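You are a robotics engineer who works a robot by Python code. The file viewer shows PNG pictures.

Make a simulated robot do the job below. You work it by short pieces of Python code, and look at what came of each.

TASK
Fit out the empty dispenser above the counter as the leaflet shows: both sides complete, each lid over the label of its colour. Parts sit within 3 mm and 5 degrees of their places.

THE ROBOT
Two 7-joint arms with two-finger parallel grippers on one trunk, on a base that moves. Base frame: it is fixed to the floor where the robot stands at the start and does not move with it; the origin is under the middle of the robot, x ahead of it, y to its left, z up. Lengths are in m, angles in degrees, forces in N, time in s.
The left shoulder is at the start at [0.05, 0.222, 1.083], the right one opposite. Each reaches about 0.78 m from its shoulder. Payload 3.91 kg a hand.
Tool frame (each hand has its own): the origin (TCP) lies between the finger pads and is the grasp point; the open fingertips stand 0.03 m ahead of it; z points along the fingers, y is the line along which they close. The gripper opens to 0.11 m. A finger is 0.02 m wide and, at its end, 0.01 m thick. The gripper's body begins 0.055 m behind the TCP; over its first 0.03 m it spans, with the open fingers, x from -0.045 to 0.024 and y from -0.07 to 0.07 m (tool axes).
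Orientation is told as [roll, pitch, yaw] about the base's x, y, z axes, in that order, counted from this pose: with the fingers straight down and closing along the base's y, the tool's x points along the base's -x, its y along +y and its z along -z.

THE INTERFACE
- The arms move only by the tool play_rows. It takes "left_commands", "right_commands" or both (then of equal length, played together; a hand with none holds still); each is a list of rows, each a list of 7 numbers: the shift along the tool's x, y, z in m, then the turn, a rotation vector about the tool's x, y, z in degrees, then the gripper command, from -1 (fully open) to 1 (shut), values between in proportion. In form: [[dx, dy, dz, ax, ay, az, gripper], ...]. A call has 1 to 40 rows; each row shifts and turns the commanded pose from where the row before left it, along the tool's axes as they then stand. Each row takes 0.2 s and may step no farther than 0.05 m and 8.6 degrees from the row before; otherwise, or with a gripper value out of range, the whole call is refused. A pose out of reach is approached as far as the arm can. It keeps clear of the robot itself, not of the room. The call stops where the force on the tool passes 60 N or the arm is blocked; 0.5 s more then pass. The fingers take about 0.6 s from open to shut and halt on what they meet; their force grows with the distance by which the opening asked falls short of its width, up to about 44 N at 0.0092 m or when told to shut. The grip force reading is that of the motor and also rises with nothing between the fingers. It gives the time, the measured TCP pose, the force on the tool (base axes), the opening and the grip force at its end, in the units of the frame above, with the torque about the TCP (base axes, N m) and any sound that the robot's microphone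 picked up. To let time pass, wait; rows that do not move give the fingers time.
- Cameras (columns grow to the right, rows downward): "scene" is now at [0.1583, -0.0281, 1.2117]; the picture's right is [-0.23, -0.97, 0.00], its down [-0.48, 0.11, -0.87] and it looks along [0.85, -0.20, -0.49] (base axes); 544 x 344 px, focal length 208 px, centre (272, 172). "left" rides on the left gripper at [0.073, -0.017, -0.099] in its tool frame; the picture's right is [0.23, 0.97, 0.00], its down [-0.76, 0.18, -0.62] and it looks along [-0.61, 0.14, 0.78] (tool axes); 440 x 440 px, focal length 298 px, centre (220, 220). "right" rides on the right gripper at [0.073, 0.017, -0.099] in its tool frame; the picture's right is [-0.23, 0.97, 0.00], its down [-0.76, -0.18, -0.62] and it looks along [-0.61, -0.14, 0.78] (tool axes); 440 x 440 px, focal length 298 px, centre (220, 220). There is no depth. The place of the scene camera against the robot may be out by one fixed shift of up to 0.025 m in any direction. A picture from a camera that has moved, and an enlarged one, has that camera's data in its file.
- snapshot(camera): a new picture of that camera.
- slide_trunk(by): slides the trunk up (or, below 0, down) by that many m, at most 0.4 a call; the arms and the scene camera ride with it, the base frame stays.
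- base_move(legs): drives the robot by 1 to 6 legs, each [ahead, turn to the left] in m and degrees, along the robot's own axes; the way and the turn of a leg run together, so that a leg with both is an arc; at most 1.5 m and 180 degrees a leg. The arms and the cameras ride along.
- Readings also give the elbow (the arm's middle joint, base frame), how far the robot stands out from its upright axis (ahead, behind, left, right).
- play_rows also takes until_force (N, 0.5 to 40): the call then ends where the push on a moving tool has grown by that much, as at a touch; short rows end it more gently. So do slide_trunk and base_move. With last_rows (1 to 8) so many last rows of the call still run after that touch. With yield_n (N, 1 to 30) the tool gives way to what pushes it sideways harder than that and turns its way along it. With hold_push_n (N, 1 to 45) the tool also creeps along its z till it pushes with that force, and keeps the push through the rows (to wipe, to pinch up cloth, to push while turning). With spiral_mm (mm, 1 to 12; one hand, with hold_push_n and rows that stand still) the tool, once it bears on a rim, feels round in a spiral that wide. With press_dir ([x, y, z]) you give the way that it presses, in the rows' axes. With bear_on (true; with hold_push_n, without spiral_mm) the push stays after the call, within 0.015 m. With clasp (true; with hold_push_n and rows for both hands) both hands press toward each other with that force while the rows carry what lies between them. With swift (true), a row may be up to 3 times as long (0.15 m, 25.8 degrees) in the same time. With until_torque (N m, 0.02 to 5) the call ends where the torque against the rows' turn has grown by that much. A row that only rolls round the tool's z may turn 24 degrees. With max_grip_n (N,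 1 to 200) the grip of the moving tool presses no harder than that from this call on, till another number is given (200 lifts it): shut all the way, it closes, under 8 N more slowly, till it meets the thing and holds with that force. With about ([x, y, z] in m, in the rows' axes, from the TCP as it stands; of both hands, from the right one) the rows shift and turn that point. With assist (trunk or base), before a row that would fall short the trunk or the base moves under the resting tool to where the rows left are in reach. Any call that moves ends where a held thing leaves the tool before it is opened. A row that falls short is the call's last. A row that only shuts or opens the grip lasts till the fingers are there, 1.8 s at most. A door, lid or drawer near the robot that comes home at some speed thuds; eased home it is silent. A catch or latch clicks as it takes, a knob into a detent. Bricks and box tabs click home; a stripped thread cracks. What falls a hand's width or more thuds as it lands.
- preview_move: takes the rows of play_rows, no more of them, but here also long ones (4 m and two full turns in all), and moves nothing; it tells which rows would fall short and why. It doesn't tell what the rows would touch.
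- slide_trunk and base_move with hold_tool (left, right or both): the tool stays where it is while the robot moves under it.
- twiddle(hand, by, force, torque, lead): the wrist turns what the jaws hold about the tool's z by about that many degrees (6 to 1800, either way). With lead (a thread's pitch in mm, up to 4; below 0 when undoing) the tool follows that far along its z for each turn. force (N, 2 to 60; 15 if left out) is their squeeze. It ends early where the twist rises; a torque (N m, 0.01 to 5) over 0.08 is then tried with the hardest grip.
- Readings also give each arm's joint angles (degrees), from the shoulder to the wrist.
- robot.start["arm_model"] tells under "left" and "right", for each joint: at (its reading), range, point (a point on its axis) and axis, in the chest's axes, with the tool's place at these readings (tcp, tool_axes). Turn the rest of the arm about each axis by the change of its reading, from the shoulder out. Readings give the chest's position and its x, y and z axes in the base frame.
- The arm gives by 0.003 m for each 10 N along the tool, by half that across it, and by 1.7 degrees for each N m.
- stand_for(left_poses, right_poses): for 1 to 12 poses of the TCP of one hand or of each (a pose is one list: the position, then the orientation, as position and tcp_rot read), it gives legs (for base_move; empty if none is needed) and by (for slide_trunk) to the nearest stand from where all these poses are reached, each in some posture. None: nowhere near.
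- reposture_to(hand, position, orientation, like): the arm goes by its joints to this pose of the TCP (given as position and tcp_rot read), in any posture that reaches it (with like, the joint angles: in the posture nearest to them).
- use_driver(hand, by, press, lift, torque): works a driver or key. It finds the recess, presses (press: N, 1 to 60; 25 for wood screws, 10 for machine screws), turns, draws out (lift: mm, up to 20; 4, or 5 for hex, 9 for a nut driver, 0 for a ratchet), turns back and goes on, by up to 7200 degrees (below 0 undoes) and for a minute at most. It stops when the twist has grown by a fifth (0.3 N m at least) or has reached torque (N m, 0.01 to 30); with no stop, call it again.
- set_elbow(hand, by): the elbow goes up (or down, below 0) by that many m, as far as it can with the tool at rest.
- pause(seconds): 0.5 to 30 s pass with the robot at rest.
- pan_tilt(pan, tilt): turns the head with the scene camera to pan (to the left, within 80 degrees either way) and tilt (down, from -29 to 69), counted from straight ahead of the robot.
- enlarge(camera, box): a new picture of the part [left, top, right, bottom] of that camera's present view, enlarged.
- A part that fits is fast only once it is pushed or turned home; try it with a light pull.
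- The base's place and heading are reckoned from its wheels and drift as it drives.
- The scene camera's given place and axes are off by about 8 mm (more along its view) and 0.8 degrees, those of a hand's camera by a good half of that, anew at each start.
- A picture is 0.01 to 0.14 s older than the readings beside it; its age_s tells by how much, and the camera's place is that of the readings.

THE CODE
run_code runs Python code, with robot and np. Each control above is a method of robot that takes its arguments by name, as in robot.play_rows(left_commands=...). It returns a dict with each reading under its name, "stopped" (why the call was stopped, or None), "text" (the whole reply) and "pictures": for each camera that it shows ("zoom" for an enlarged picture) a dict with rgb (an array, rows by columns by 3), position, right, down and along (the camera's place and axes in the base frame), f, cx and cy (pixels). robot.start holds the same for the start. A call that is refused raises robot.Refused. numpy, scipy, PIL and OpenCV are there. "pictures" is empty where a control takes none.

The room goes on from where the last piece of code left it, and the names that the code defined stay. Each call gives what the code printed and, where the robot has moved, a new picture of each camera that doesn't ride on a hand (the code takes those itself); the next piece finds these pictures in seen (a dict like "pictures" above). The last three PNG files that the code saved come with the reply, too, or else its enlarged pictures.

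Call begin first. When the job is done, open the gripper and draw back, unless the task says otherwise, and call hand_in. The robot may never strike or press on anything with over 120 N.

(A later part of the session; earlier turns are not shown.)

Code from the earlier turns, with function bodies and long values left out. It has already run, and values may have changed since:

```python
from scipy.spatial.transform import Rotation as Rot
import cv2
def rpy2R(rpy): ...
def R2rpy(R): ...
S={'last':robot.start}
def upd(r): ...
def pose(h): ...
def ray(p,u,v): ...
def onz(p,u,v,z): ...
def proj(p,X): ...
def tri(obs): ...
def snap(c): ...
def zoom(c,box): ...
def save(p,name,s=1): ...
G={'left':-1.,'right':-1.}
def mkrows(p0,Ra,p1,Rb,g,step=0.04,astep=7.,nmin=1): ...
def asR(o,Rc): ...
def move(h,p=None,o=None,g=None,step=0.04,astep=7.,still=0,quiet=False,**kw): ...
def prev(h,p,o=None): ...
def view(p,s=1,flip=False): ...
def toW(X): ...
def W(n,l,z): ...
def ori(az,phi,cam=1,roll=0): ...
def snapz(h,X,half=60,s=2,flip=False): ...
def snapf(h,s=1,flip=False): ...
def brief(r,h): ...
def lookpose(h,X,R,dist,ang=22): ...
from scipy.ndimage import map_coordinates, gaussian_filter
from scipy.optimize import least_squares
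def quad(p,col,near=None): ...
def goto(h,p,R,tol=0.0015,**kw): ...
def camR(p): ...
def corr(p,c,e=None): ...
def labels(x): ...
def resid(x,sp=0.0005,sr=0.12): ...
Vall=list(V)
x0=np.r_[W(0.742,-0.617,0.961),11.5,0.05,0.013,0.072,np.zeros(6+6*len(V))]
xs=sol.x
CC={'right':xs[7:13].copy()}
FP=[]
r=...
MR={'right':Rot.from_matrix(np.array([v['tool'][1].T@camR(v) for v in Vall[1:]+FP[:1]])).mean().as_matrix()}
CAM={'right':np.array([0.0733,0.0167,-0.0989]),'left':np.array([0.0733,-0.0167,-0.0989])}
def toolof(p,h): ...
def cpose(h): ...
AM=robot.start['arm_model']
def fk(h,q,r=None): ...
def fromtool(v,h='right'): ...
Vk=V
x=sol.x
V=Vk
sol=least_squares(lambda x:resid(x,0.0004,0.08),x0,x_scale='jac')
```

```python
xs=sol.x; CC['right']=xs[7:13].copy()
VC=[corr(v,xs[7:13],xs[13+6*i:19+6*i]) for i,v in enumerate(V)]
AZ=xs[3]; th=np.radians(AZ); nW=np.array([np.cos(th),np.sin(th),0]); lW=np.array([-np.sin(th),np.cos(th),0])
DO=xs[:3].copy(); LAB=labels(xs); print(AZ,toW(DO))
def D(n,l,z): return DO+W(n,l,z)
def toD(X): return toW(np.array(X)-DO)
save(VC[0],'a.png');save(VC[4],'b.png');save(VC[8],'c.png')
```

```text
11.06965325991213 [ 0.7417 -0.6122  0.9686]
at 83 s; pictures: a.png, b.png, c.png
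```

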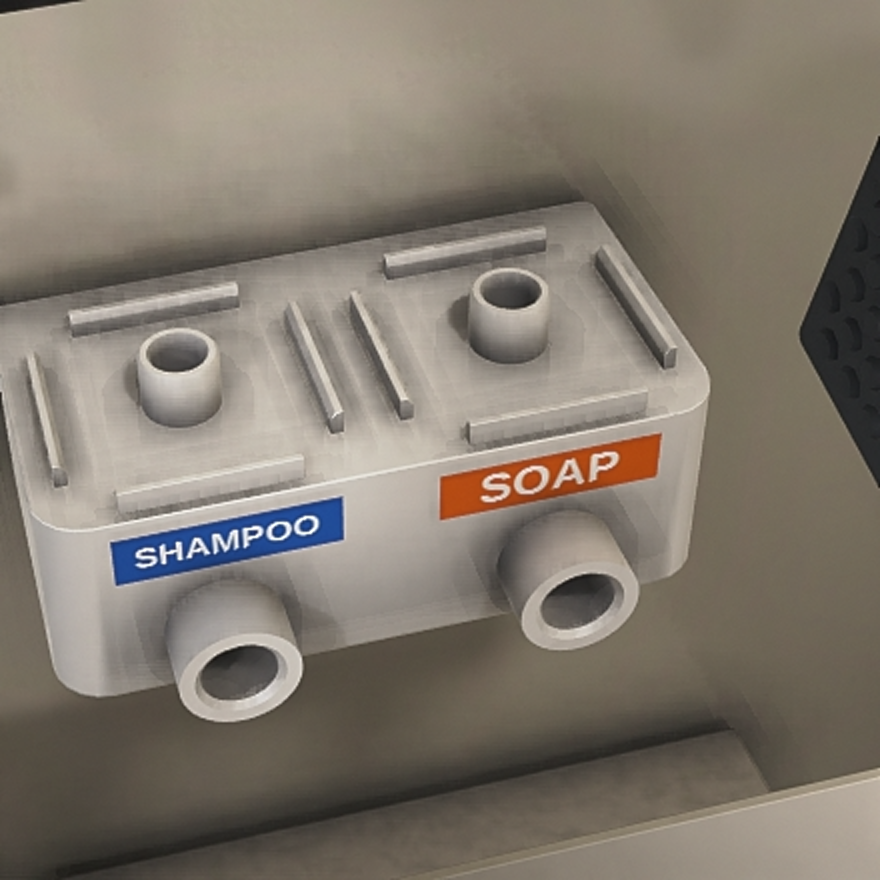

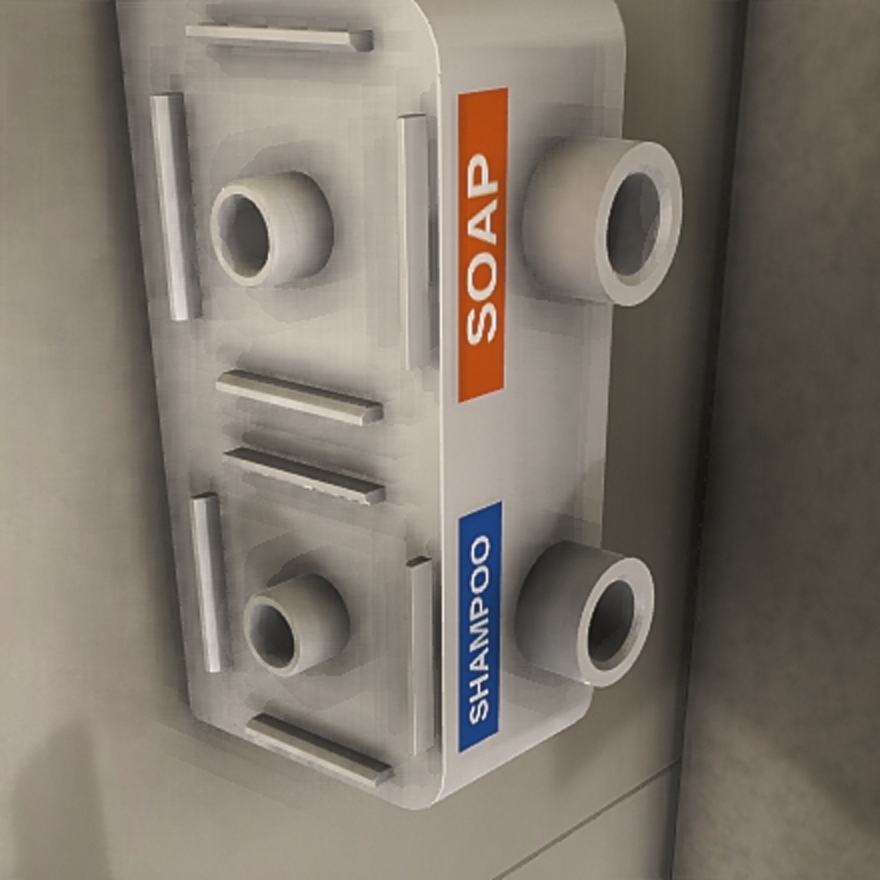

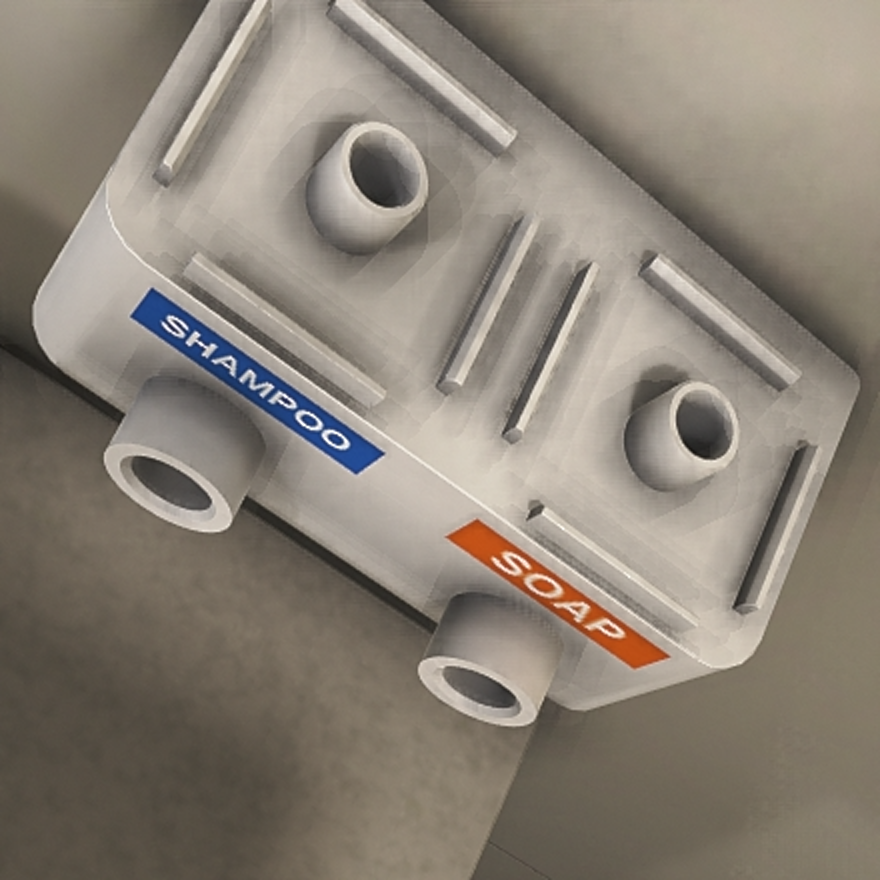

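```python
a,b,c=VC[0],VC[4],VC[8]
def T(nm,*obs):
    X,res=tri(obs); print(nm,toD(X)*1e3,res*1e3); return X
T('nipL',(a,177.5,351),(b,271.5,634),(c,384,171))
T('nipR',(a,510,289.5),(b,242,234),(c,704,421))
T('sockL',(a,240.5,678),(b,617,622),(c,169,487))
T('sockR',(a,580,605),(b,639,223),(c,478,689))
T('backR',(a,592,203),(c,860,378))
T('rib inner L front bottom outer',(a,344,430),(b,385,500),(c,458,394))
T('rib inner R front bottom',(a,401,418),(b,383,420),(c,503,438))
T('rib backL right end top',(a,237,284),(b,193,495),(c,517,137))
T('rib frontR left end top',(a,468,424),(b,403,369),(c,541,502))
def circ(c,ax,r,n=72):
    ax=np.array(ax,float);u=np.cross(ax,[0.3,0.5,0.81]);u/=np.linalg.norm(u);v=np.cross(ax,u);t=np.linspace(0,2*np.pi,n,endpoint=False)
    return np.array(c)+r*(np.outer(np.cos(t),u)+np.outer(np.sin(t),v))
def onplane(p,u,v,X0,nrm):
    o,d=ray(p,u,v); return o+d*((X0-o)@nrm)/(d@nrm)
for uv in [(200,497),(600,418),(400,458)]: print('top edge',toD(onplane(a,*uv,DO,nW))*1e3)
print('top edge',toD(onplane(b,442,450,DO,nW))*1e3,'bottom',toD(onplane(b,605,450,DO,nW))*1e3)
fp=corr(FP[1],CC['right'])
print('leaf TR',toD(onz(fp,831,371,1.02)),toD(onz(fp,831,371,1.01)))
for uv in [(880,771),(420,870)]: print('leafedge',toD(onz(a,*uv,1.02)),toD(onz(a,*uv,1.01)))
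for uv in [(0,316),(400,343)]: print('leafedge',toD(onz(fp,*uv,1.02)),toD(onz(fp,*uv,1.01)))
```

```text
nipL [34.8508 38.0965 24.8381] [0.3538 0.1526 0.2451]
nipR [ 35.7313 -38.3353  24.3305] [0.2534 0.185  0.1774]
sockL [-15.1242  38.254  -25.8088] [0.0814 0.2495 0.2356]
sockR [-14.7818 -38.4672 -25.8798] [0.1228 0.2159 0.1298]
backR [ 82.924  -77.6909   8.252 ] [0.3962 0.3962]
rib inner L front bottom outer [11.9716  6.9601 15.1682] [0.8292 0.9623 1.7575]
rib inner R front bottom [13.8859 -6.4956 12.2829] [0.3132 0.2401 0.1538]
rib backL right end top [65.9647 17.7697 16.2458] [0.2142 0.1009 0.1603]
rib frontR left end top [  5.2985 -17.9862  15.4881] [0.4686 0.1463 0.3569]
top edge [ 0.     41.4565 14.4418]
top edge [ -0.     -46.218   14.5416]
top edge [-0.     -1.7011 14.3481]
top edge [ 0.     -3.3424 11.1811] bottom [  0.       8.9163 -40.3594]
leaf TR [-0.123  -0.109   0.0514] [-0.1203 -0.1161  0.0414]
leafedge [-0.1233 -0.038   0.0514] [-0.1166 -0.0433  0.0414]
leafedge [-0.1222  0.0333  0.0514] [-0.1155  0.0311  0.0414]
leafedge [-0.1251  0.2396  0.0514] [-0.1226  0.2468  0.0414]
leafedge [-0.1243  0.0759  0.0514] [-0.1217  0.0763  0.0414]
at 83 s; pictures: none, as the robot has not moved
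```

```python
def gray(p,sig=1.0,key=None):
    im=p['rgb'].astype(float)
    g=im.mean(2) if key is None else key(im)
    return gaussian_filter(g,sig)
def edges(p,g,P,win=5,sign=0,closed=True):
    """P: 3D curve. Returns found edge points, normals, strength (normal points outward for closed curves)"""
    uv=proj(p,P); t=np.roll(uv,-1,0)-np.roll(uv,1,0) if closed else np.gradient(uv,axis=0)
    t/=np.linalg.norm(t,axis=1)[:,None]+1e-9; nn=np.stack([t[:,1],-t[:,0]],1)
    if closed and ((uv-uv.mean(0))*nn).sum()<0: nn=-nn
    ds=np.arange(-win,win+.01,0.25); X=uv[:,None]+nn[:,None]*ds[None,:,None]-0.5
    v=map_coordinates(g,[X[...,1],X[...,0]],order=1,mode='nearest'); gr=np.gradient(v,axis=1)*4
    gr=np.abs(gr) if sign==0 else gr*sign
    k=gr.argmax(1); s=gr.max(1); ok=(k>0)&(k<len(ds)-1)
    w=np.clip(gr-0.7*s[:,None],0,None)*(np.abs(ds[None]-ds[k][:,None])<2.5); off=(w@ds)/(w.sum(1)+1e-9)
    return uv+nn*off[:,None],nn,s*ok
def fitcurve(views,fn,x0,win=5,sign=0,smin=2.5,key=None,it=3,closed=True,prior=None,mask=None,verbose=True):
    x=np.array(x0,float); gs=[gray(v,1.0,key) for v in views]
    for i in range(it):
        E=[edges(v,g,fn(x),win if i==0 else max(2.5,win/2),sign,closed) for v,g in zip(views,gs)]
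        oks=[(e[2]>smin)&(True if mask is None else mask(v,fn(x))) for e,v in zip(E,views)]
        def f(x):
            o=[((proj(v,fn(x))-e[0])*e[1]).sum(1)[ok] for v,e,ok in zip(views,E,oks)]
            if prior is not None: o.append((x-np.array(x0))/prior)
            return np.concatenate(o)
        s=least_squares(f,x,loss='soft_l1',f_scale=0.5,x_scale='jac');x=s.x
    if verbose: print('  pts',len(s.fun),'med res',np.median(np.abs(s.fun)).round(2))
    return x
def draw(p,curves,col=(0,255,0),closed=True,im=None):
    im=p['rgb'].copy() if im is None else im
    for P in curves:
        uv=np.atleast_2d(proj(p,P))-0.5
        cv2.polylines(im,[np.round(uv*16).astype(np.int32)],closed,col,1,cv2.LINE_AA,4)
    return im
Z=np.array([0,0,1.])
FT={}
for nm,c0,ax,r0,sg in [('sockL',(-15,38.3,-25.8),nW,12.5,-1),('sockR',(-15,-38.3,-25.8),nW,12.5,-1),('sockLi',(-14,38.3,-25.8),nW,7.7,1),('sockRi',(-14,-38.3,-25.8),nW,7.7,1),('nipLi',(35.3,38.3,24.3),Z,6.3,1),('nipRi',(35.3,-38.3,24.3),Z,6.3,1)]:
    x=fitcurve(VC,lambda x:circ(D(*x[:3]/1e3),ax,x[3]/1e3),list(c0)+[r0],win=6,sign=sg); print(nm,x); FT[nm]=(x,ax)
cv=[circ(D(*x[:3]/1e3),ax,x[3]/1e3) for x,ax in FT.values()]
for zt in (10.5,):
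    cv+=[circ(D(0.0353,s*0.0383,zt/1e3),Z,0.009) for s in (1,-1)]
    cv+=[np.array([D(0,0.078,zt/1e3),D(0,-0.078,zt/1e3),D(0.08,-0.078,zt/1e3),D(0.08,0.078,zt/1e3)])]
save(draw(VC[0],cv),'a.png');save(draw(VC[4],cv),'b.png')
```

```text
pts 715 med res 0.14
sockL [-15.807   38.2006 -25.126   13.5935]
  pts 680 med res 0.13
sockR [-15.8212 -38.1932 -25.0871  13.5825]
  pts 700 med res 0.47
sockLi [-14.4711  38.1917 -25.0666   8.4245]
  pts 700 med res 0.43
sockRi [-14.4497 -38.1896 -25.1068   8.4226]
  pts 696 med res 0.24
nipLi [34.5336 38.218  25.1627  6.8125]
  pts 712 med res 0.19
nipRi [ 34.5606 -38.2096  25.1554   6.837 ]
at 83 s; pictures: a.png, b.png
```

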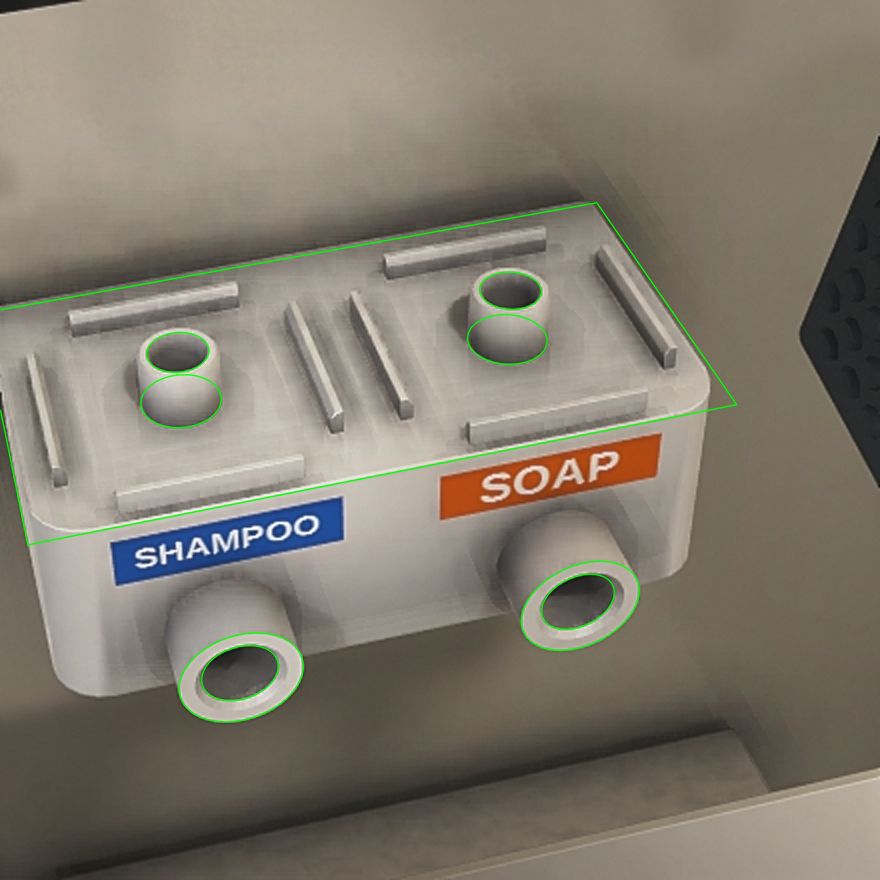

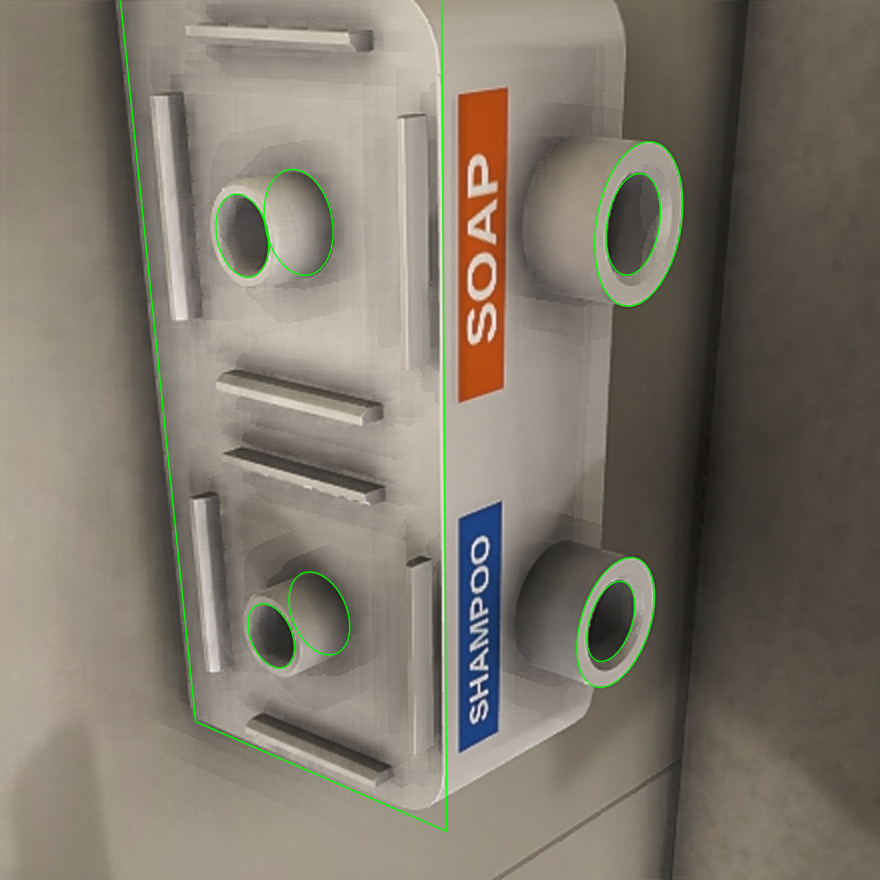

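```python
STD=('t:','left_','right_','trunk travel','robot x','stands out','chest','head pan','stops so far','right joints allow','left joints allow')
def msgs(r): return [l for l in r['text'].split('\n') if not l.startswith(STD)]
def brief(r,h):
    print(h,'D',(toD(r[h+'_position'])*1e3).round(1),'rpy',r[h+'_tcp_rot'],'F',toW(r.get(h+'_mean force',r[h+'_wrist_force'])).round(1),'w',r[h+'_grip_width'],'gf',r[h+'_finger_force'],'q',np.round(r[h+'_joint angles']).astype(int),'t',r['t'])
    for l in msgs(r): print('   >>',l)
CMD={}
def best(h):
    """mean of the tool reading and the camera-derived pose"""
    p1,R1=pose(h);p2,R2=cpose(h)
    return (p1+p2)/2,Rot.from_matrix(np.array([R1,R2])).mean().as_matrix()
def cmd(h):
    if CMD.get(h) is None: CMD[h]=best(h)
    return CMD[h]
class Short(Exception): pass
def move(h,p=None,o=None,g=None,step=0.04,astep=7.,still=2,quiet=False,check=True,**kw):
    p0,Ra=cmd(h)
    p1=p0 if p is None else np.array(p,float); Rb=asR(o,Ra)
    gg=G[h] if g is None else g
    rows=mkrows(p0,Ra,p1,Rb,gg,step,astep)
    if check and (p is not None or o is not None):
        t=robot.preview_move(**{h+'_commands':mkrows(p0,Ra,p1,Rb,gg,0.04,7.)[:40]})['text']
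        if 'every row is in reach' not in t: raise Short(t)
    G[h]=gg; rows+=[[0,0,0,0,0,0,gg]]*still
    while rows:
        r=upd(robot.play_rows(**{h+'_commands':rows[:40]},**kw)); rows=rows[40:]
        if r['stopped']: break
    off=np.linalg.norm(np.array(r[h+'_position'])-p1)
    if r['stopped'] or off>0.005 or any(k in kw for k in('hold_push_n','yield_n','spiral_mm')): CMD[h]=None
    else: CMD[h]=(p1,Rb)
    if not quiet or msgs(r) or off>0.005: brief(r,h)
    return r
def prev(h,p,o=None):
    p0,Ra=cmd(h)
    t=robot.preview_move(**{h+'_commands':mkrows(p0,Ra,np.array(p,float),asR(o,Ra),G[h],0.04,7)})['text']; print(t); return 'every row is in reach' in t
def snapz(h,X,half=60,s=2,flip=False,raw=False):
    p=snap(h); u,v=proj(p,X)
    Wd,Hd=p['rgb'].shape[1],p['rgb'].shape[0]; hx=half*Wd/Hd
    u=np.clip(u,hx,Wd-hx);v=np.clip(v,half,Hd-half)
    z=zoom(h,[round(u-hx),round(v-half),round(u-hx)+round(2*hx),round(v-half)+2*half])
    return fin(h,z,s,flip,raw)
def fin(h,z,s,flip,raw):
    z=dict(z)
    if h!='scene':
        tp=best(h); z['tool']=tp; z['hand']=h; z=fromtool(z,h)
        if h in CC and not raw: z=corr(z,CC[h])
    return view(z,s,flip)
def snapf(h,s=1,flip=False,raw=False): return fin(h,snap(h),s,flip,raw)
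def box(x,y,z):
    P=np.array([[i,j,k] for i in x for j in y for k in z]); return [P[[0,1,3,2,0,4,5,7,6,4]],P[[1,5]],P[[3,7]],P[[2,6]]]
def tw(tp,P): return tp[0]+np.array(P)@tp[1].T
r=move('right',W(0.62,-0.55,1.20),ori(0,20,1),g=0)
tp=best('right')
z=snapz('scene',tw(tp,[0.02,0,-0.08]),75,2)
cv=[tw(tp,c) for c in box((-0.045,0.024),(-0.07,0.07),(-0.085,-0.055))+box((-0.01,0.01),(0.0275,0.0375),(-0.055,0.03))+box((0.072,0.074),(0.016,0.018),(-0.1,-0.098))]
save(draw(z,cv,closed=False),'a.png')
```

```text
right D [-122.3   62.8  232.3] rpy [0.2, 20.0, -168.8] F [ 0.1 -0.2  0.4] w 0.0552 gf 0.1 q [126  85 -96 113 -89 102  42] t 85.0
at 85 s; pictures: scene, a.png
```

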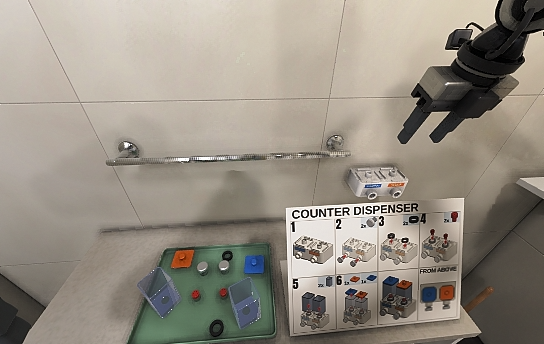

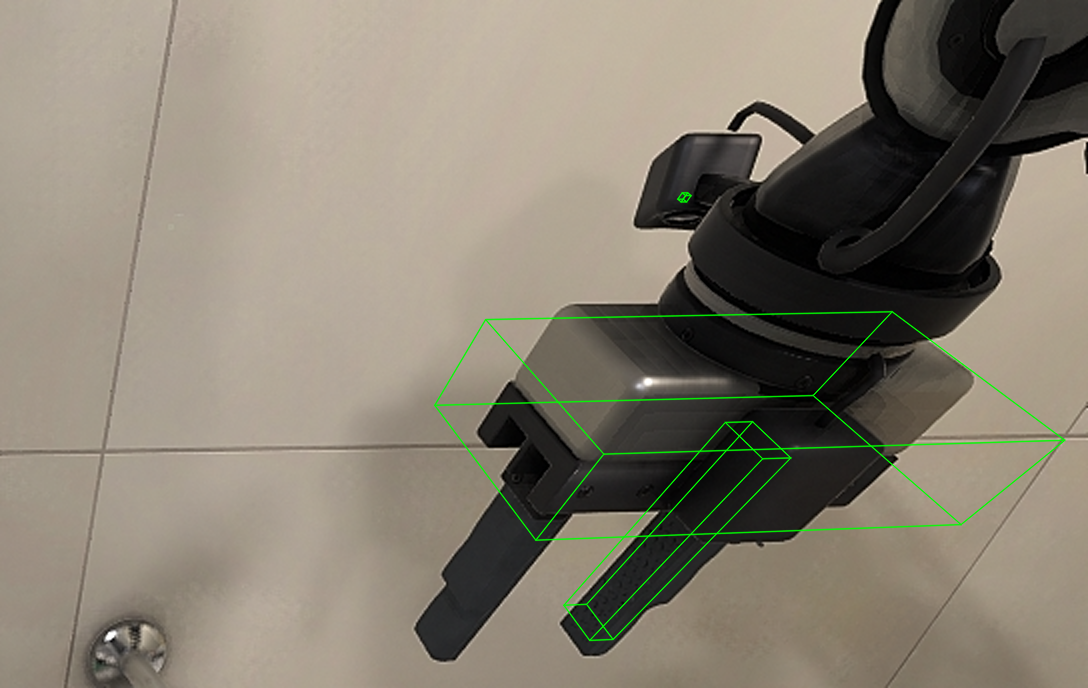

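```python
def gridbox(x,y,z,d=0.008):
    ax=[np.linspace(a,b,max(2,int(np.ceil((b-a)/d))+1)) for a,b in (x,y,z)]
    return np.stack(np.meshgrid(*ax,indexing='ij'),-1).reshape(-1,3)
def handpts(h,w):
    sy=1 if h=='right' else -1
    parts={}
    f=np.vstack([gridbox((-0.01,0.01),(w/2,w/2+0.01),(0.005,0.03),0.004),gridbox((-0.011,0.011),(w/2,w/2+0.02),(-0.055,0.005),0.006)])
    parts['finger']=np.vstack([f,f*[1,-1,1]])
    parts['body']=np.vstack([gridbox((-0.026,0.026),(-0.07,0.07),(-0.10,-0.055)),gridbox((-0.046,0),(-0.035,0.035),(-0.10,-0.055))])
    parts['cam']=gridbox((0.055,0.107),(sy*0.018-0.026,sy*0.018+0.026),(-0.137,-0.083))
    t=np.linspace(0,2*np.pi,24,endpoint=False)
    parts['wrist']=np.array([[0.055*np.cos(a),0.055*np.sin(a),z] for a in t for z in np.arange(-0.24,-0.099,0.01)])
    return parts
def dbox(P,lo,hi):
    q=np.maximum(np.array(lo)-P,P-np.array(hi)); return np.linalg.norm(np.clip(q,0,None),axis=1)+np.minimum(q.max(1),0)
def dseg(P,a,b):
    a=np.array(a);b=np.array(b);t=np.clip((P-a)@(b-a)/((b-a)@(b-a)),0,1); return np.linalg.norm(P-a-np.outer(t,b-a),axis=1)
OBST={}
def envd(X):
    P=(X-DO)@np.stack([nW,lW,Z],1); o={}
    P2=P.copy();P2[:,1]=P[:,1]-np.clip(P[:,1],-0.110,0.325)
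    o['leaflet']=dseg(P2,(-0.126,0,0.055),(-0.265,0,-0.21))-0.003
    o['wall']=0.080-P[:,0]
    o['disp']=dbox(P,(0,-0.078,-0.041),(0.08,0.078,0.0115))
    o['rail']=dseg(P,(0.025,0.125,0.095),(0.025,0.80,0.095))-0.015
    o['counter']=dbox(P,(-0.30,-0.13,-0.3),(0.08,1.0,0.752-DO[2]))
    for k,fn in OBST.items(): o[k]=fn(P)
    return o
def clear(h,p,R,w=0.05,show=True,thr=0.03):
    out=[]
    for nm,P in handpts(h,w).items():
        for k,d in envd(p+P@R.T).items(): out.append((round(float(d.min())*1e3,1),nm,k))
    out.sort()
    if show: print([o for o in out if o[0]<thr*1e3] or out[:1])
    return out[0]
for cam,phi in [(1,0),(1,5),(1,10),(-1,0),(-1,-10)]:
    for n in (-0.056,-0.03):
        R=ori(0,phi,cam); p=D(n,0.038,-0.025)-R[:,2]*0.02; print(cam,phi,n,end=' '); clear('right',p,R,0.03)
for cam,phi in [(1,20),(1,30),(1,40),(-1,10),(-1,20)]:
    R=ori(0,phi,cam); p=D(0.0345,0.038,0.016)-R[:,2]*0.028; print('ring',cam,phi,end=' '); clear('right',p,R,0.03)
r=move('right',W(0.58,-0.2,1.15),ori(35,30,1),g=-1); print(toW(r['right_elbow']))
r=move('right',W(0.56,-0.10,0.98),ori(30,35,1)); print(toW(r['right_elbow']))
A1=snapf('right',2);save(A1,'a.png')
```

```text
1 0 -0.056 [(21.1, 'body', 'leaflet'), (29.0, 'cam', 'wall')]
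1 0 -0.03 [(3.0, 'cam', 'wall'), (18.6, 'body', 'rail'), (19.0, 'finger', 'disp')]
1 5 -0.056 [(14.1, 'body', 'leaflet')]
1 5 -0.03 [(12.4, 'cam', 'wall'), (19.2, 'finger', 'disp'), (27.8, 'body', 'rail')]
1 10 -0.056 [(6.1, 'body', 'leaflet'), (26.1, 'wrist', 'leaflet')]
1 10 -0.03 [(18.4, 'finger', 'disp'), (22.5, 'cam', 'wall')]
-1 0 -0.056 [(20.0, 'cam', 'leaflet')]
-1 0 -0.03 [(18.6, 'body', 'rail'), (19.0, 'finger', 'disp'), (20.3, 'cam', 'leaflet')]
-1 -10 -0.056 [(24.0, 'body', 'rail'), (29.4, 'body', 'disp')]
-1 -10 -0.03 [(5.1, 'body', 'rail'), (10.7, 'wrist', 'wall'), (12.4, 'finger', 'disp'), (24.0, 'wrist', 'rail'), (29.4, 'body', 'disp')]
ring 1 20 [(-17.1, 'cam', 'wall'), (-0.8, 'finger', 'disp'), (2.9, 'body', 'rail')]
ring 1 30 [(-2.2, 'finger', 'disp'), (5.3, 'body', 'rail'), (8.3, 'cam', 'wall')]
ring 1 40 [(-3.5, 'finger', 'disp'), (14.4, 'body', 'rail')]
ring -1 10 [(0.8, 'finger', 'disp'), (2.4, 'body', 'rail'), (13.6, 'wrist', 'wall'), (14.6, 'body', 'wall')]
ring -1 20 [(-0.8, 'finger', 'disp'), (2.9, 'body', 'rail')]
right D [-163.1  412.   181. ] rpy [-0.1, 29.9, -133.9] F [ 0.3  0.5 -0.5] w 0.1099 gf 0.1 q [ 116   36 -100  119  -96   72   66] t 87.3
[ 0.5124 -0.5444  1.3308]
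right D [-182.8  512.6   11.2] rpy [0.1, 35.0, -138.7] F [-0.1  1.2 -1. ] w 0.1099 gf 0.0 q [  95   11 -112  108 -130   68   96] t 88.8
[ 0.5502 -0.4078  1.2434]
at 89 s; pictures: scene, a.png
```

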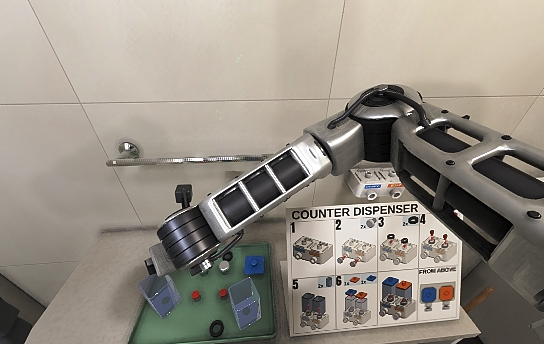

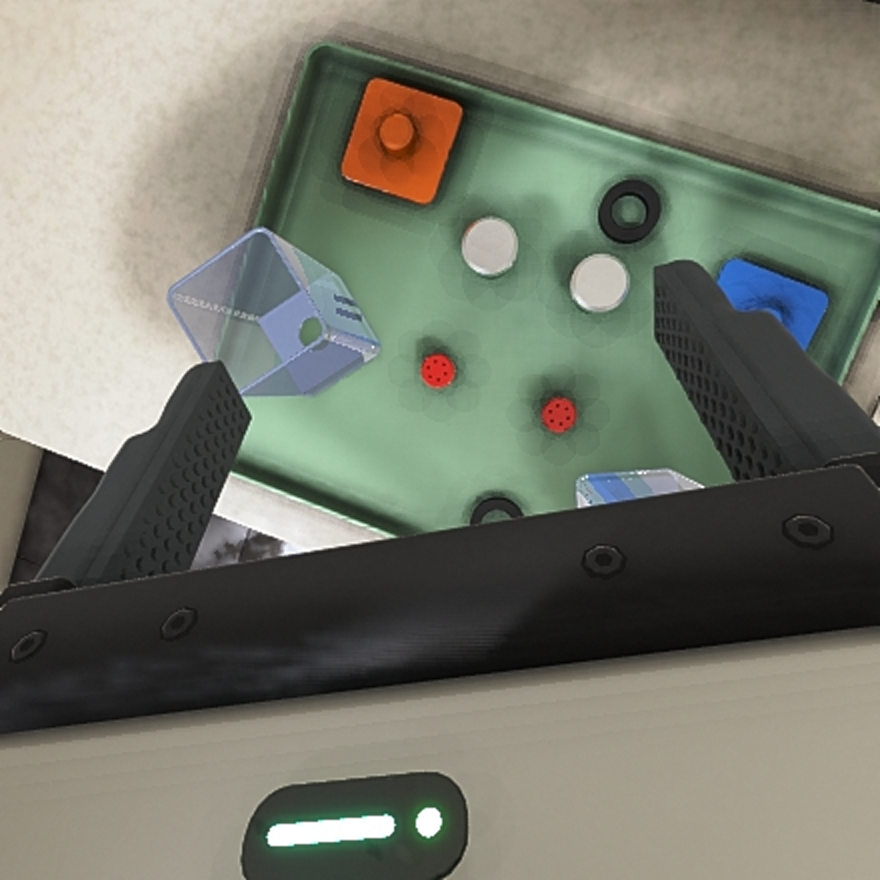

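```python
PP={'butL':onz(A1,490,245,0.79),'butR':onz(A1,600,283,0.79),'valL':onz(A1,437,370,0.78),'valR':onz(A1,558,413,0.78),'ringF':onz(A1,629,211,0.76),'ringN':onz(A1,497,524,0.76),'lidO':onz(A1,400,138,0.765),'lidB':onz(A1,765,315,0.765),'tankL':onz(A1,311,330,0.755)}
PP['tankR']=W(0.555,-0.235,0.755)
for k,v in PP.items(): print(k,toW(v))
PV={k:[] for k in PP}
def visible(h,p,X):
    u,v=proj(p,X)
    if not(25<u<415 and 25<v<260): return False
    Xt=p['tool'][1].T@(X-p['tool'][0]); C=CAM[h]
    pts=C+np.outer(np.linspace(0,1,120),Xt-C); w=S['last'][h+'_grip_width']
    pts[:,1]=np.abs(pts[:,1])
    return dbox(pts,(-0.012,w/2,-0.06),(0.012,w/2+0.02,0.03)).min()>0.004 and dbox(pts,(-0.045,-0.07,-0.1),(0.026,0.07,-0.055)).min()>0.004
def shootall(h,names=None,store=PV):
    f=snapf(h,raw=True); got=[]
    for k in names or PP:
        X=PP[k]+([0,0,0.05] if k.startswith('tank') else 0)
        if visible(h,f,X):
            d=np.linalg.norm(X-f['position']); size={'b':0.032,'v':0.025,'r':0.028,'l':0.052,'t':0.085}[k[0]]
            half=int(max(37,size/d*298)); u,v=proj(f,X); u=np.clip(u,half,440-half);v=np.clip(v,half,440-half)
            z=dict(zoom(h,[round(u-half),round(v-half),round(u-half)+2*half,round(v-half)+2*half])); z['tool']=f['tool']; z['hand']=h
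            z=fromtool(z,h)
            if h in CC: z=corr(z,CC[h])
            store[k].append(view(z,2 if k[0] in 'tl' else 1.5)); got.append(k)
    print(got); return f
shootall('right')
TC=W(0.62,-0.13,0.775); FV=[A1]
for X,az,phi,dist in [(W(0.58,-0.10,0.77),10,60,0.36),(W(0.62,-0.06,0.77),50,60,0.36),(W(0.60,-0.19,0.77),40,50,0.36),(W(0.58,-0.19,0.77),30,25,0.34)]:
    R=ori(az,phi,1); p=lookpose('right',X,R,dist); print(toW(p)); 
    if clear('right',p,R,0.11)[0]<25: continue
    try: r=move('right',p,R)
    except Short as e: print(e); continue
    print('elbow',toW(r['right_elbow'])); shootall('right'); FV.append(snapf('right',2))
save(np.vstack([np.hstack([cv2.resize(f['rgb'][:600],(660,450)) for f in (FV+FV)[i:i+2]]) for i in (1,3)]),'a.png')
```

```text
butL [ 0.6387 -0.0751  0.79  ]
butR [ 0.6375 -0.1358  0.79  ]
valL [ 0.5675 -0.0685  0.78  ]
valR [ 0.5671 -0.1395  0.78  ]
ringF [ 0.6856 -0.1389  0.76  ]
ringN [ 0.4927 -0.1299  0.76  ]
lidO [ 0.685  -0.0028  0.765 ]
lidB [ 0.6534 -0.2262  0.765 ]
tankL [0.565  0.0172 0.755 ]
tankR [ 0.555 -0.235  0.755]
['butL', 'butR', 'valL', 'valR', 'ringF', 'lidO', 'tankL']
[ 0.4128 -0.1417  0.9399]
[(129.5, 'finger', 'leaflet')]
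right hand would fall short: row 5 (row 5: the arm would meet the robot's body; short by 0.012 m and 2.0 degrees; the last pose is in reach with the trunk moved by -0.1 m; with assist the robot looks for a place from which the rows are in reach)
[ 0.5187 -0.1994  0.9399]
[(19.8, 'finger', 'leaflet')]
[ 0.5006 -0.2891  0.9671]
[(10.4, 'finger', 'leaflet')]
[ 0.5485 -0.2202  0.9878]
[(3.4, 'finger', 'leaflet')]
Traceback (most recent call last):
  File "code30", line 33, in <module>
    save(np.vstack([np.hstack([cv2.resize(f['rgb'][:600],(660,450)) for f in (FV+FV)[i:i+2]]) for i in (1,3)]),'a.png')
                    ~~~~~~~~~^^^^^^^^^^^^^^^^^^^^^^^^^^^^^^^^^^^^^^^^^^^^^^^^^^^^^^^^^^^^^^^^
ValueError: need at least one array to concatenate
at 89 s; pictures: scene, 151_zoom.png, 152_zoom.png, 153_zoom.png
```

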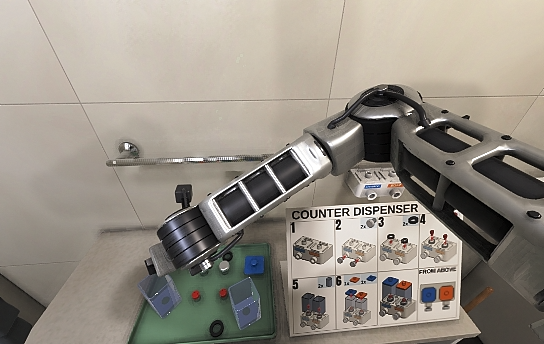

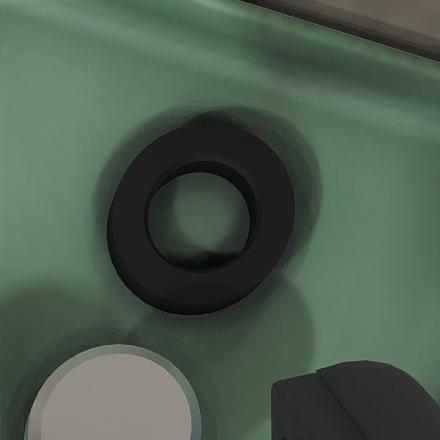

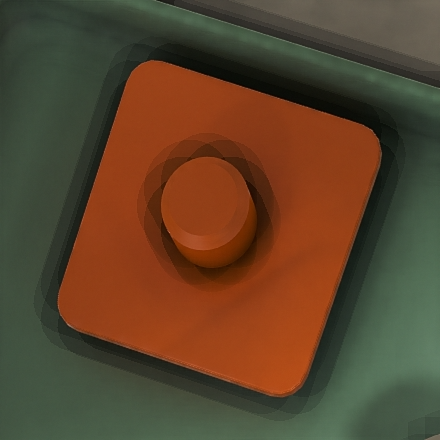

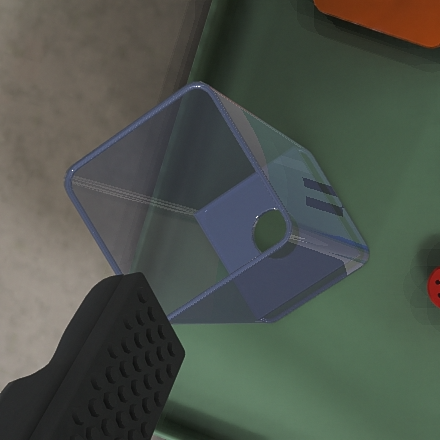

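```python
def tryview(h,X,az,phi,dist,cam=1,roll=0,minc=30,flip=False,ang=22):
    R=ori(az,phi,cam,roll); p=lookpose(h,X,R,dist,ang); print(toW(p),end=' ')
    if clear(h,p,R,0.11)[0]<minc or p[2]<0.92: return
    try: r=move(h,p,R)
    except Short as e: print(e); return
    print('elbow',toW(r[h+'_elbow'])); shootall(h); FV.append(snapf(h,2,flip))
tryview('right',W(0.64,-0.06,0.77),50,55,0.38)
tryview('right',W(0.64,-0.16,0.77),15,50,0.38)
tryview('right',W(0.57,-0.17,0.77),30,15,0.36)
tryview('right',W(0.56,-0.06,0.77),40,20,0.36)
save(np.vstack([np.hstack([cv2.resize(f['rgb'][:600],(660,450)) for f in (FV*4)[i:i+2]]) for i in (1,3)]),'a.png')
```

```text
[ 0.5429 -0.1969  0.9709] [(18.0, 'finger', 'leaflet'), (28.5, 'body', 'leaflet')]
[ 0.4994 -0.2118  0.9847] [(41.4, 'finger', 'leaflet')]
right D [-244.4  400.8   18.1] rpy [-0.3, 50.3, -153.9] F [-0.3 -1.4  0.1] w 0.1099 gf 0.1 q [  92   16 -121  137 -152  100  129] t 90.0
elbow [ 0.5484 -0.4327  1.2218]
['butL', 'butR', 'valL', 'valR', 'ringF', 'ringN', 'lidO', 'lidB', 'tankL', 'tankR']
[ 0.5747 -0.1811  1.0117] [(33.0, 'finger', 'leaflet')]
right D [-169.2  432.    43.7] rpy [-0.1, 15.0, -139.0] F [0.1 0.1 0.4] w 0.1099 gf 0.0 q [ 102   25 -109  109  -98   68   71] t 91.7
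elbow [ 0.5408 -0.4859  1.2759]
['butL', 'butR', 'valL', 'valR', 'ringN', 'lidB', 'tankL', 'tankR']
[ 0.5505 -0.0837  1.0106] [(131.3, 'cam', 'rail')]
right D [-193.2  530.1   43.4] rpy [-0.1, 20.1, -129.0] F [-0.2  0.5  0.4] w 0.1099 gf 0.1 q [  99    9 -106   99 -103   66   70] t 93.1
elbow [ 0.5425 -0.4008  1.2698]
['butL', 'butR', 'valL', 'valR', 'ringF', 'ringN', 'tankL']
at 93 s; pictures: scene, a.png
```

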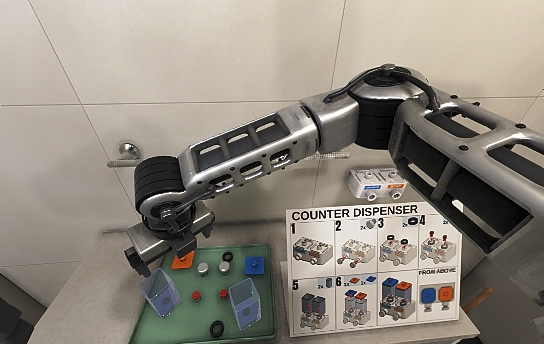

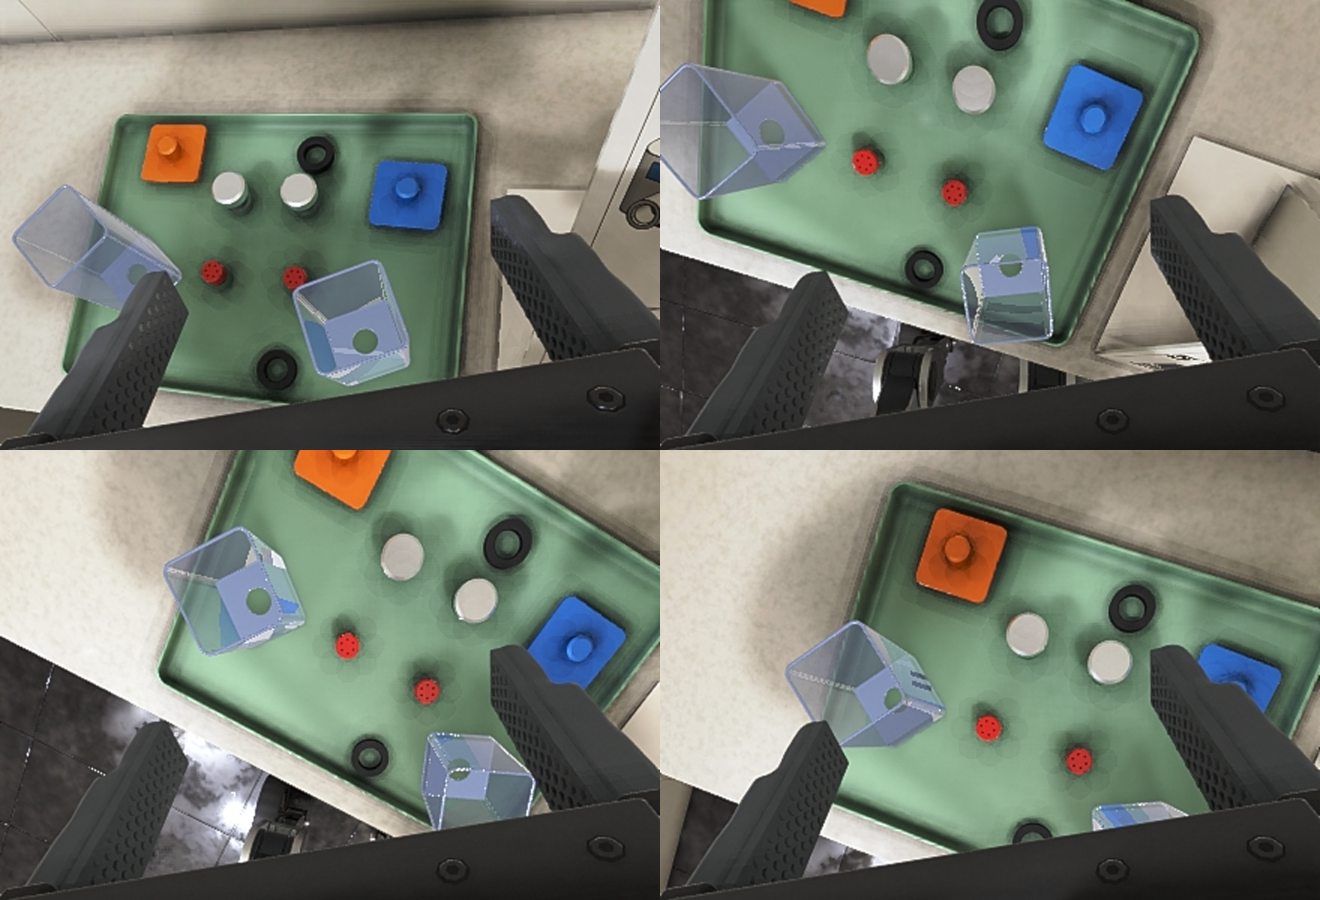

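```python
r=move('right',W(0.58,-0.30,1.15),ori(20,20,1))
r=move('right',W(0.62,-0.56,1.18),ori(0,20,1))
FV=[]
tryview('left',W(0.60,-0.10,0.77),0,0,0.36,-1,flip=True)
tryview('left',W(0.60,-0.10,0.77),0,30,0.42,-1,flip=True)
tryview('left',W(0.60,-0.10,0.77),-35,20,0.38,-1,flip=True)
save(np.vstack([np.hstack([cv2.resize(f['rgb'][280:],(660,450)) for f in (FV*4)[i:i+2]]) for i in (0,2)]),'a.png')
```

```text
right D [-163.3  312.3  182.1] rpy [0.1, 20.0, -148.6] F [-0.2 -0.3  0.3] w 0.1099 gf 0.1 q [ 119   50 -101  123  -86   82   68] t 95.2
right D [-122.5   50.8  211.9] rpy [-0.1, 19.9, -168.6] F [ 0.  -0.7 -0.1] w 0.1099 gf 0.1 q [124  88 -97 114 -91  98  40] t 97.3
[ 0.5389 -0.112   1.0038] [(107.6, 'finger', 'leaflet')]
left D [-204.7  501.9   34.2] rpy [0.2, -0.2, 11.0] F [ 0.4 -0.4  0.2] w 0.1101 gf 0.1 q [  92   20  -98   98  -90   83 -117] t 99.3
elbow [0.3889 0.1327 1.2292]
['butL', 'butR', 'valL', 'valR', 'ringF', 'lidO', 'tankL', 'tankR']
[ 0.383  -0.1168  0.9788] [(184.1, 'finger', 'leaflet')]
left hand would fall short: row 5 (row 5: joint 4 at its end (1 is at the shoulder); short by 0.02 m and 4.0 degrees; the last pose is in reach with the trunk moved by -0.25 m; with assist the robot looks for a place from which the rows are in reach)
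[ 0.4687 -0.0247  0.9836] [(200.0, 'finger', 'counter')]
left D [-275.7  588.4   14.5] rpy [0.3, -20.0, -23.8] F [-0.2  0.1 -0.1] w 0.1101 gf 0.1 q [  88   54 -102  130 -109   63 -150] t 101.3
elbow [0.2565 0.2496 1.2132]
['butL', 'butR', 'valL', 'valR', 'ringF', 'ringN', 'lidO', 'lidB', 'tankL']
at 101 s; pictures: scene, a.png
```

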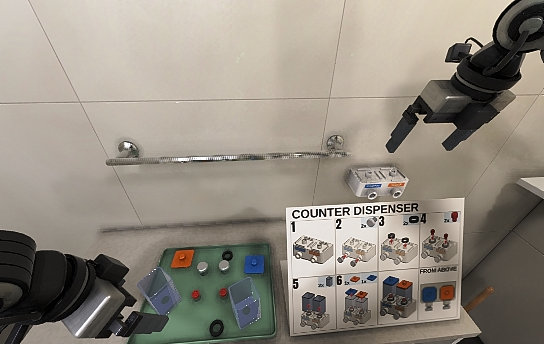

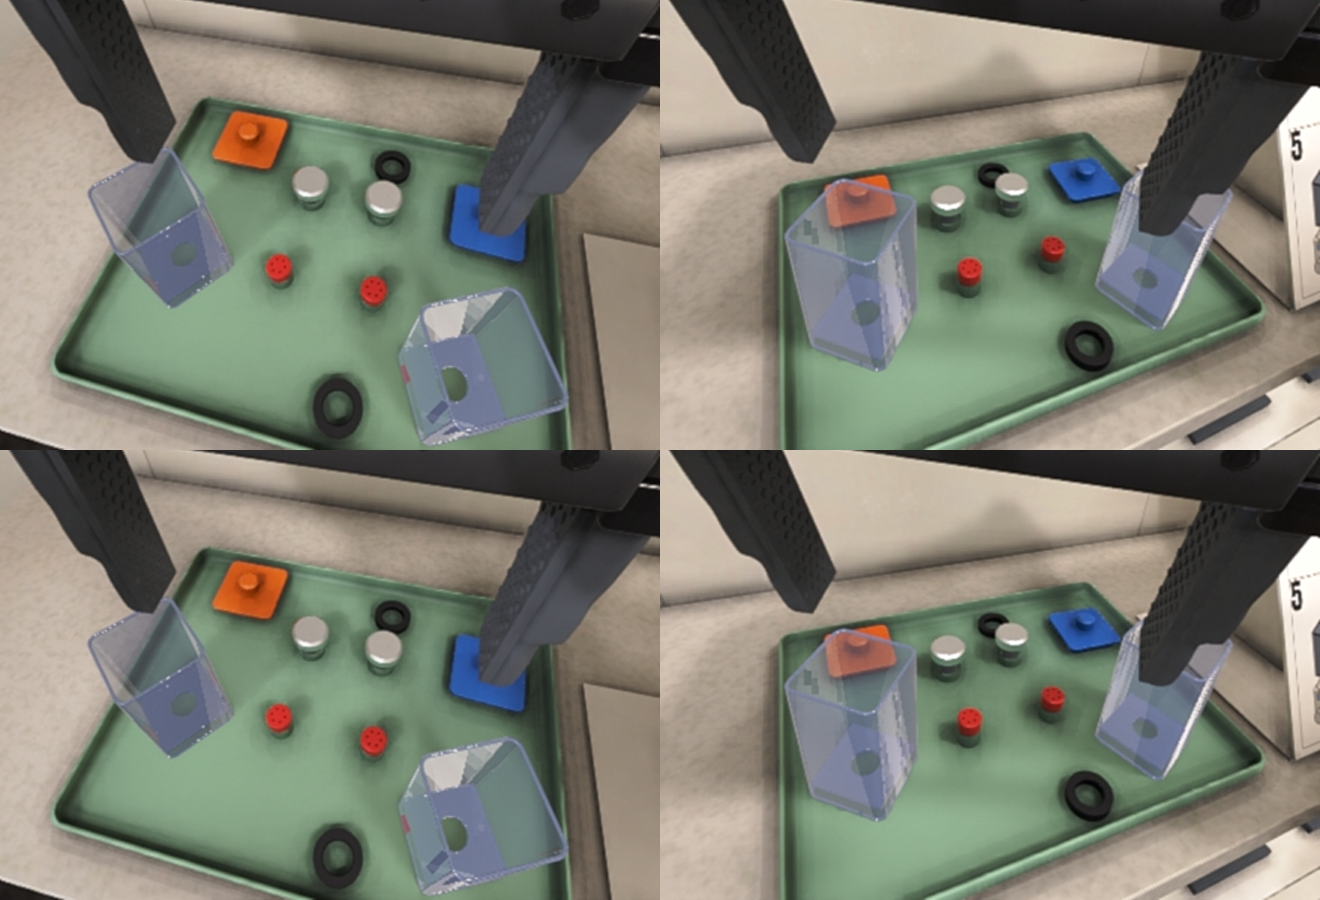

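```python
FV=[]
tryview('left',W(0.61,-0.10,0.77),40,0,0.33,-1,flip=True)
tryview('left',W(0.61,-0.10,0.77),95,0,0.35,-1,flip=True)
tryview('left',W(0.61,-0.10,0.77),-30,15,0.33,1)
tryview('left',W(0.61,-0.10,0.77),-25,55,0.36,1)
save(np.vstack([np.hstack([cv2.resize(f['rgb'],(500,500)) for f in (FV*4)[i:i+2]]) for i in (0,2)]),'a.png')
```

```text
[ 0.5779 -0.1395  0.9761] [(75.8, 'body', 'leaflet')]
left D [-165.9  473.7    7.5] rpy [0.3, 0.0, 51.0] F [0.5 0.2 0.1] w 0.1101 gf 0.1 q [ 84  11 -94  84 -95  84 -82] t 104.2
elbow [0.4089 0.0954 1.1975]
['butL', 'butR', 'valL', 'valR', 'ringF', 'ringN', 'lidO', 'lidB']
[ 0.6262 -0.1562  0.9946] [(51.4, 'finger', 'rail')]
left D [-116.   457.    24.2] rpy [0.1, 0.0, 106.1] F [-0.1 -0.2  0. ] w 0.1101 gf 0.1 q [ 85   2 -91  67 -94  87 -36] t 106.3
elbow [0.4266 0.053  1.2021]
['butL', 'butR', 'valL', 'valR', 'ringF', 'ringN', 'lidO', 'tankL']
[ 0.6104 -0.0891  0.982 ] [(53.7, 'cam', 'rail')]
left D [-132.1  524.1   12.4] rpy [0.2, 14.9, 161.3] F [-0.5  0.5 -0.4] w 0.1101 gf 0.1 q [  81   24  -90   91 -104   73   24] t 108.6
elbow [0.3738 0.1516 1.1818]
['butL', 'butR', 'valL', 'valR', 'ringF', 'ringN', 'lidO', 'lidB', 'tankL', 'tankR']
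[ 0.4733 -0.023   0.9542] [(176.8, 'finger', 'counter')]
left D [-269.5  590.3  -14.6] rpy [-0.1, 55.0, 165.9] F [-0.   0.2  0.3] w 0.1101 gf 0.0 q [  27   65  -62  135 -164   37   44] t 110.8
elbow [0.1374 0.2544 1.1006]
['butL', 'butR', 'valL', 'valR', 'ringF', 'ringN', 'lidO', 'lidB', 'tankL', 'tankR']
at 111 s; pictures: scene, a.png
```

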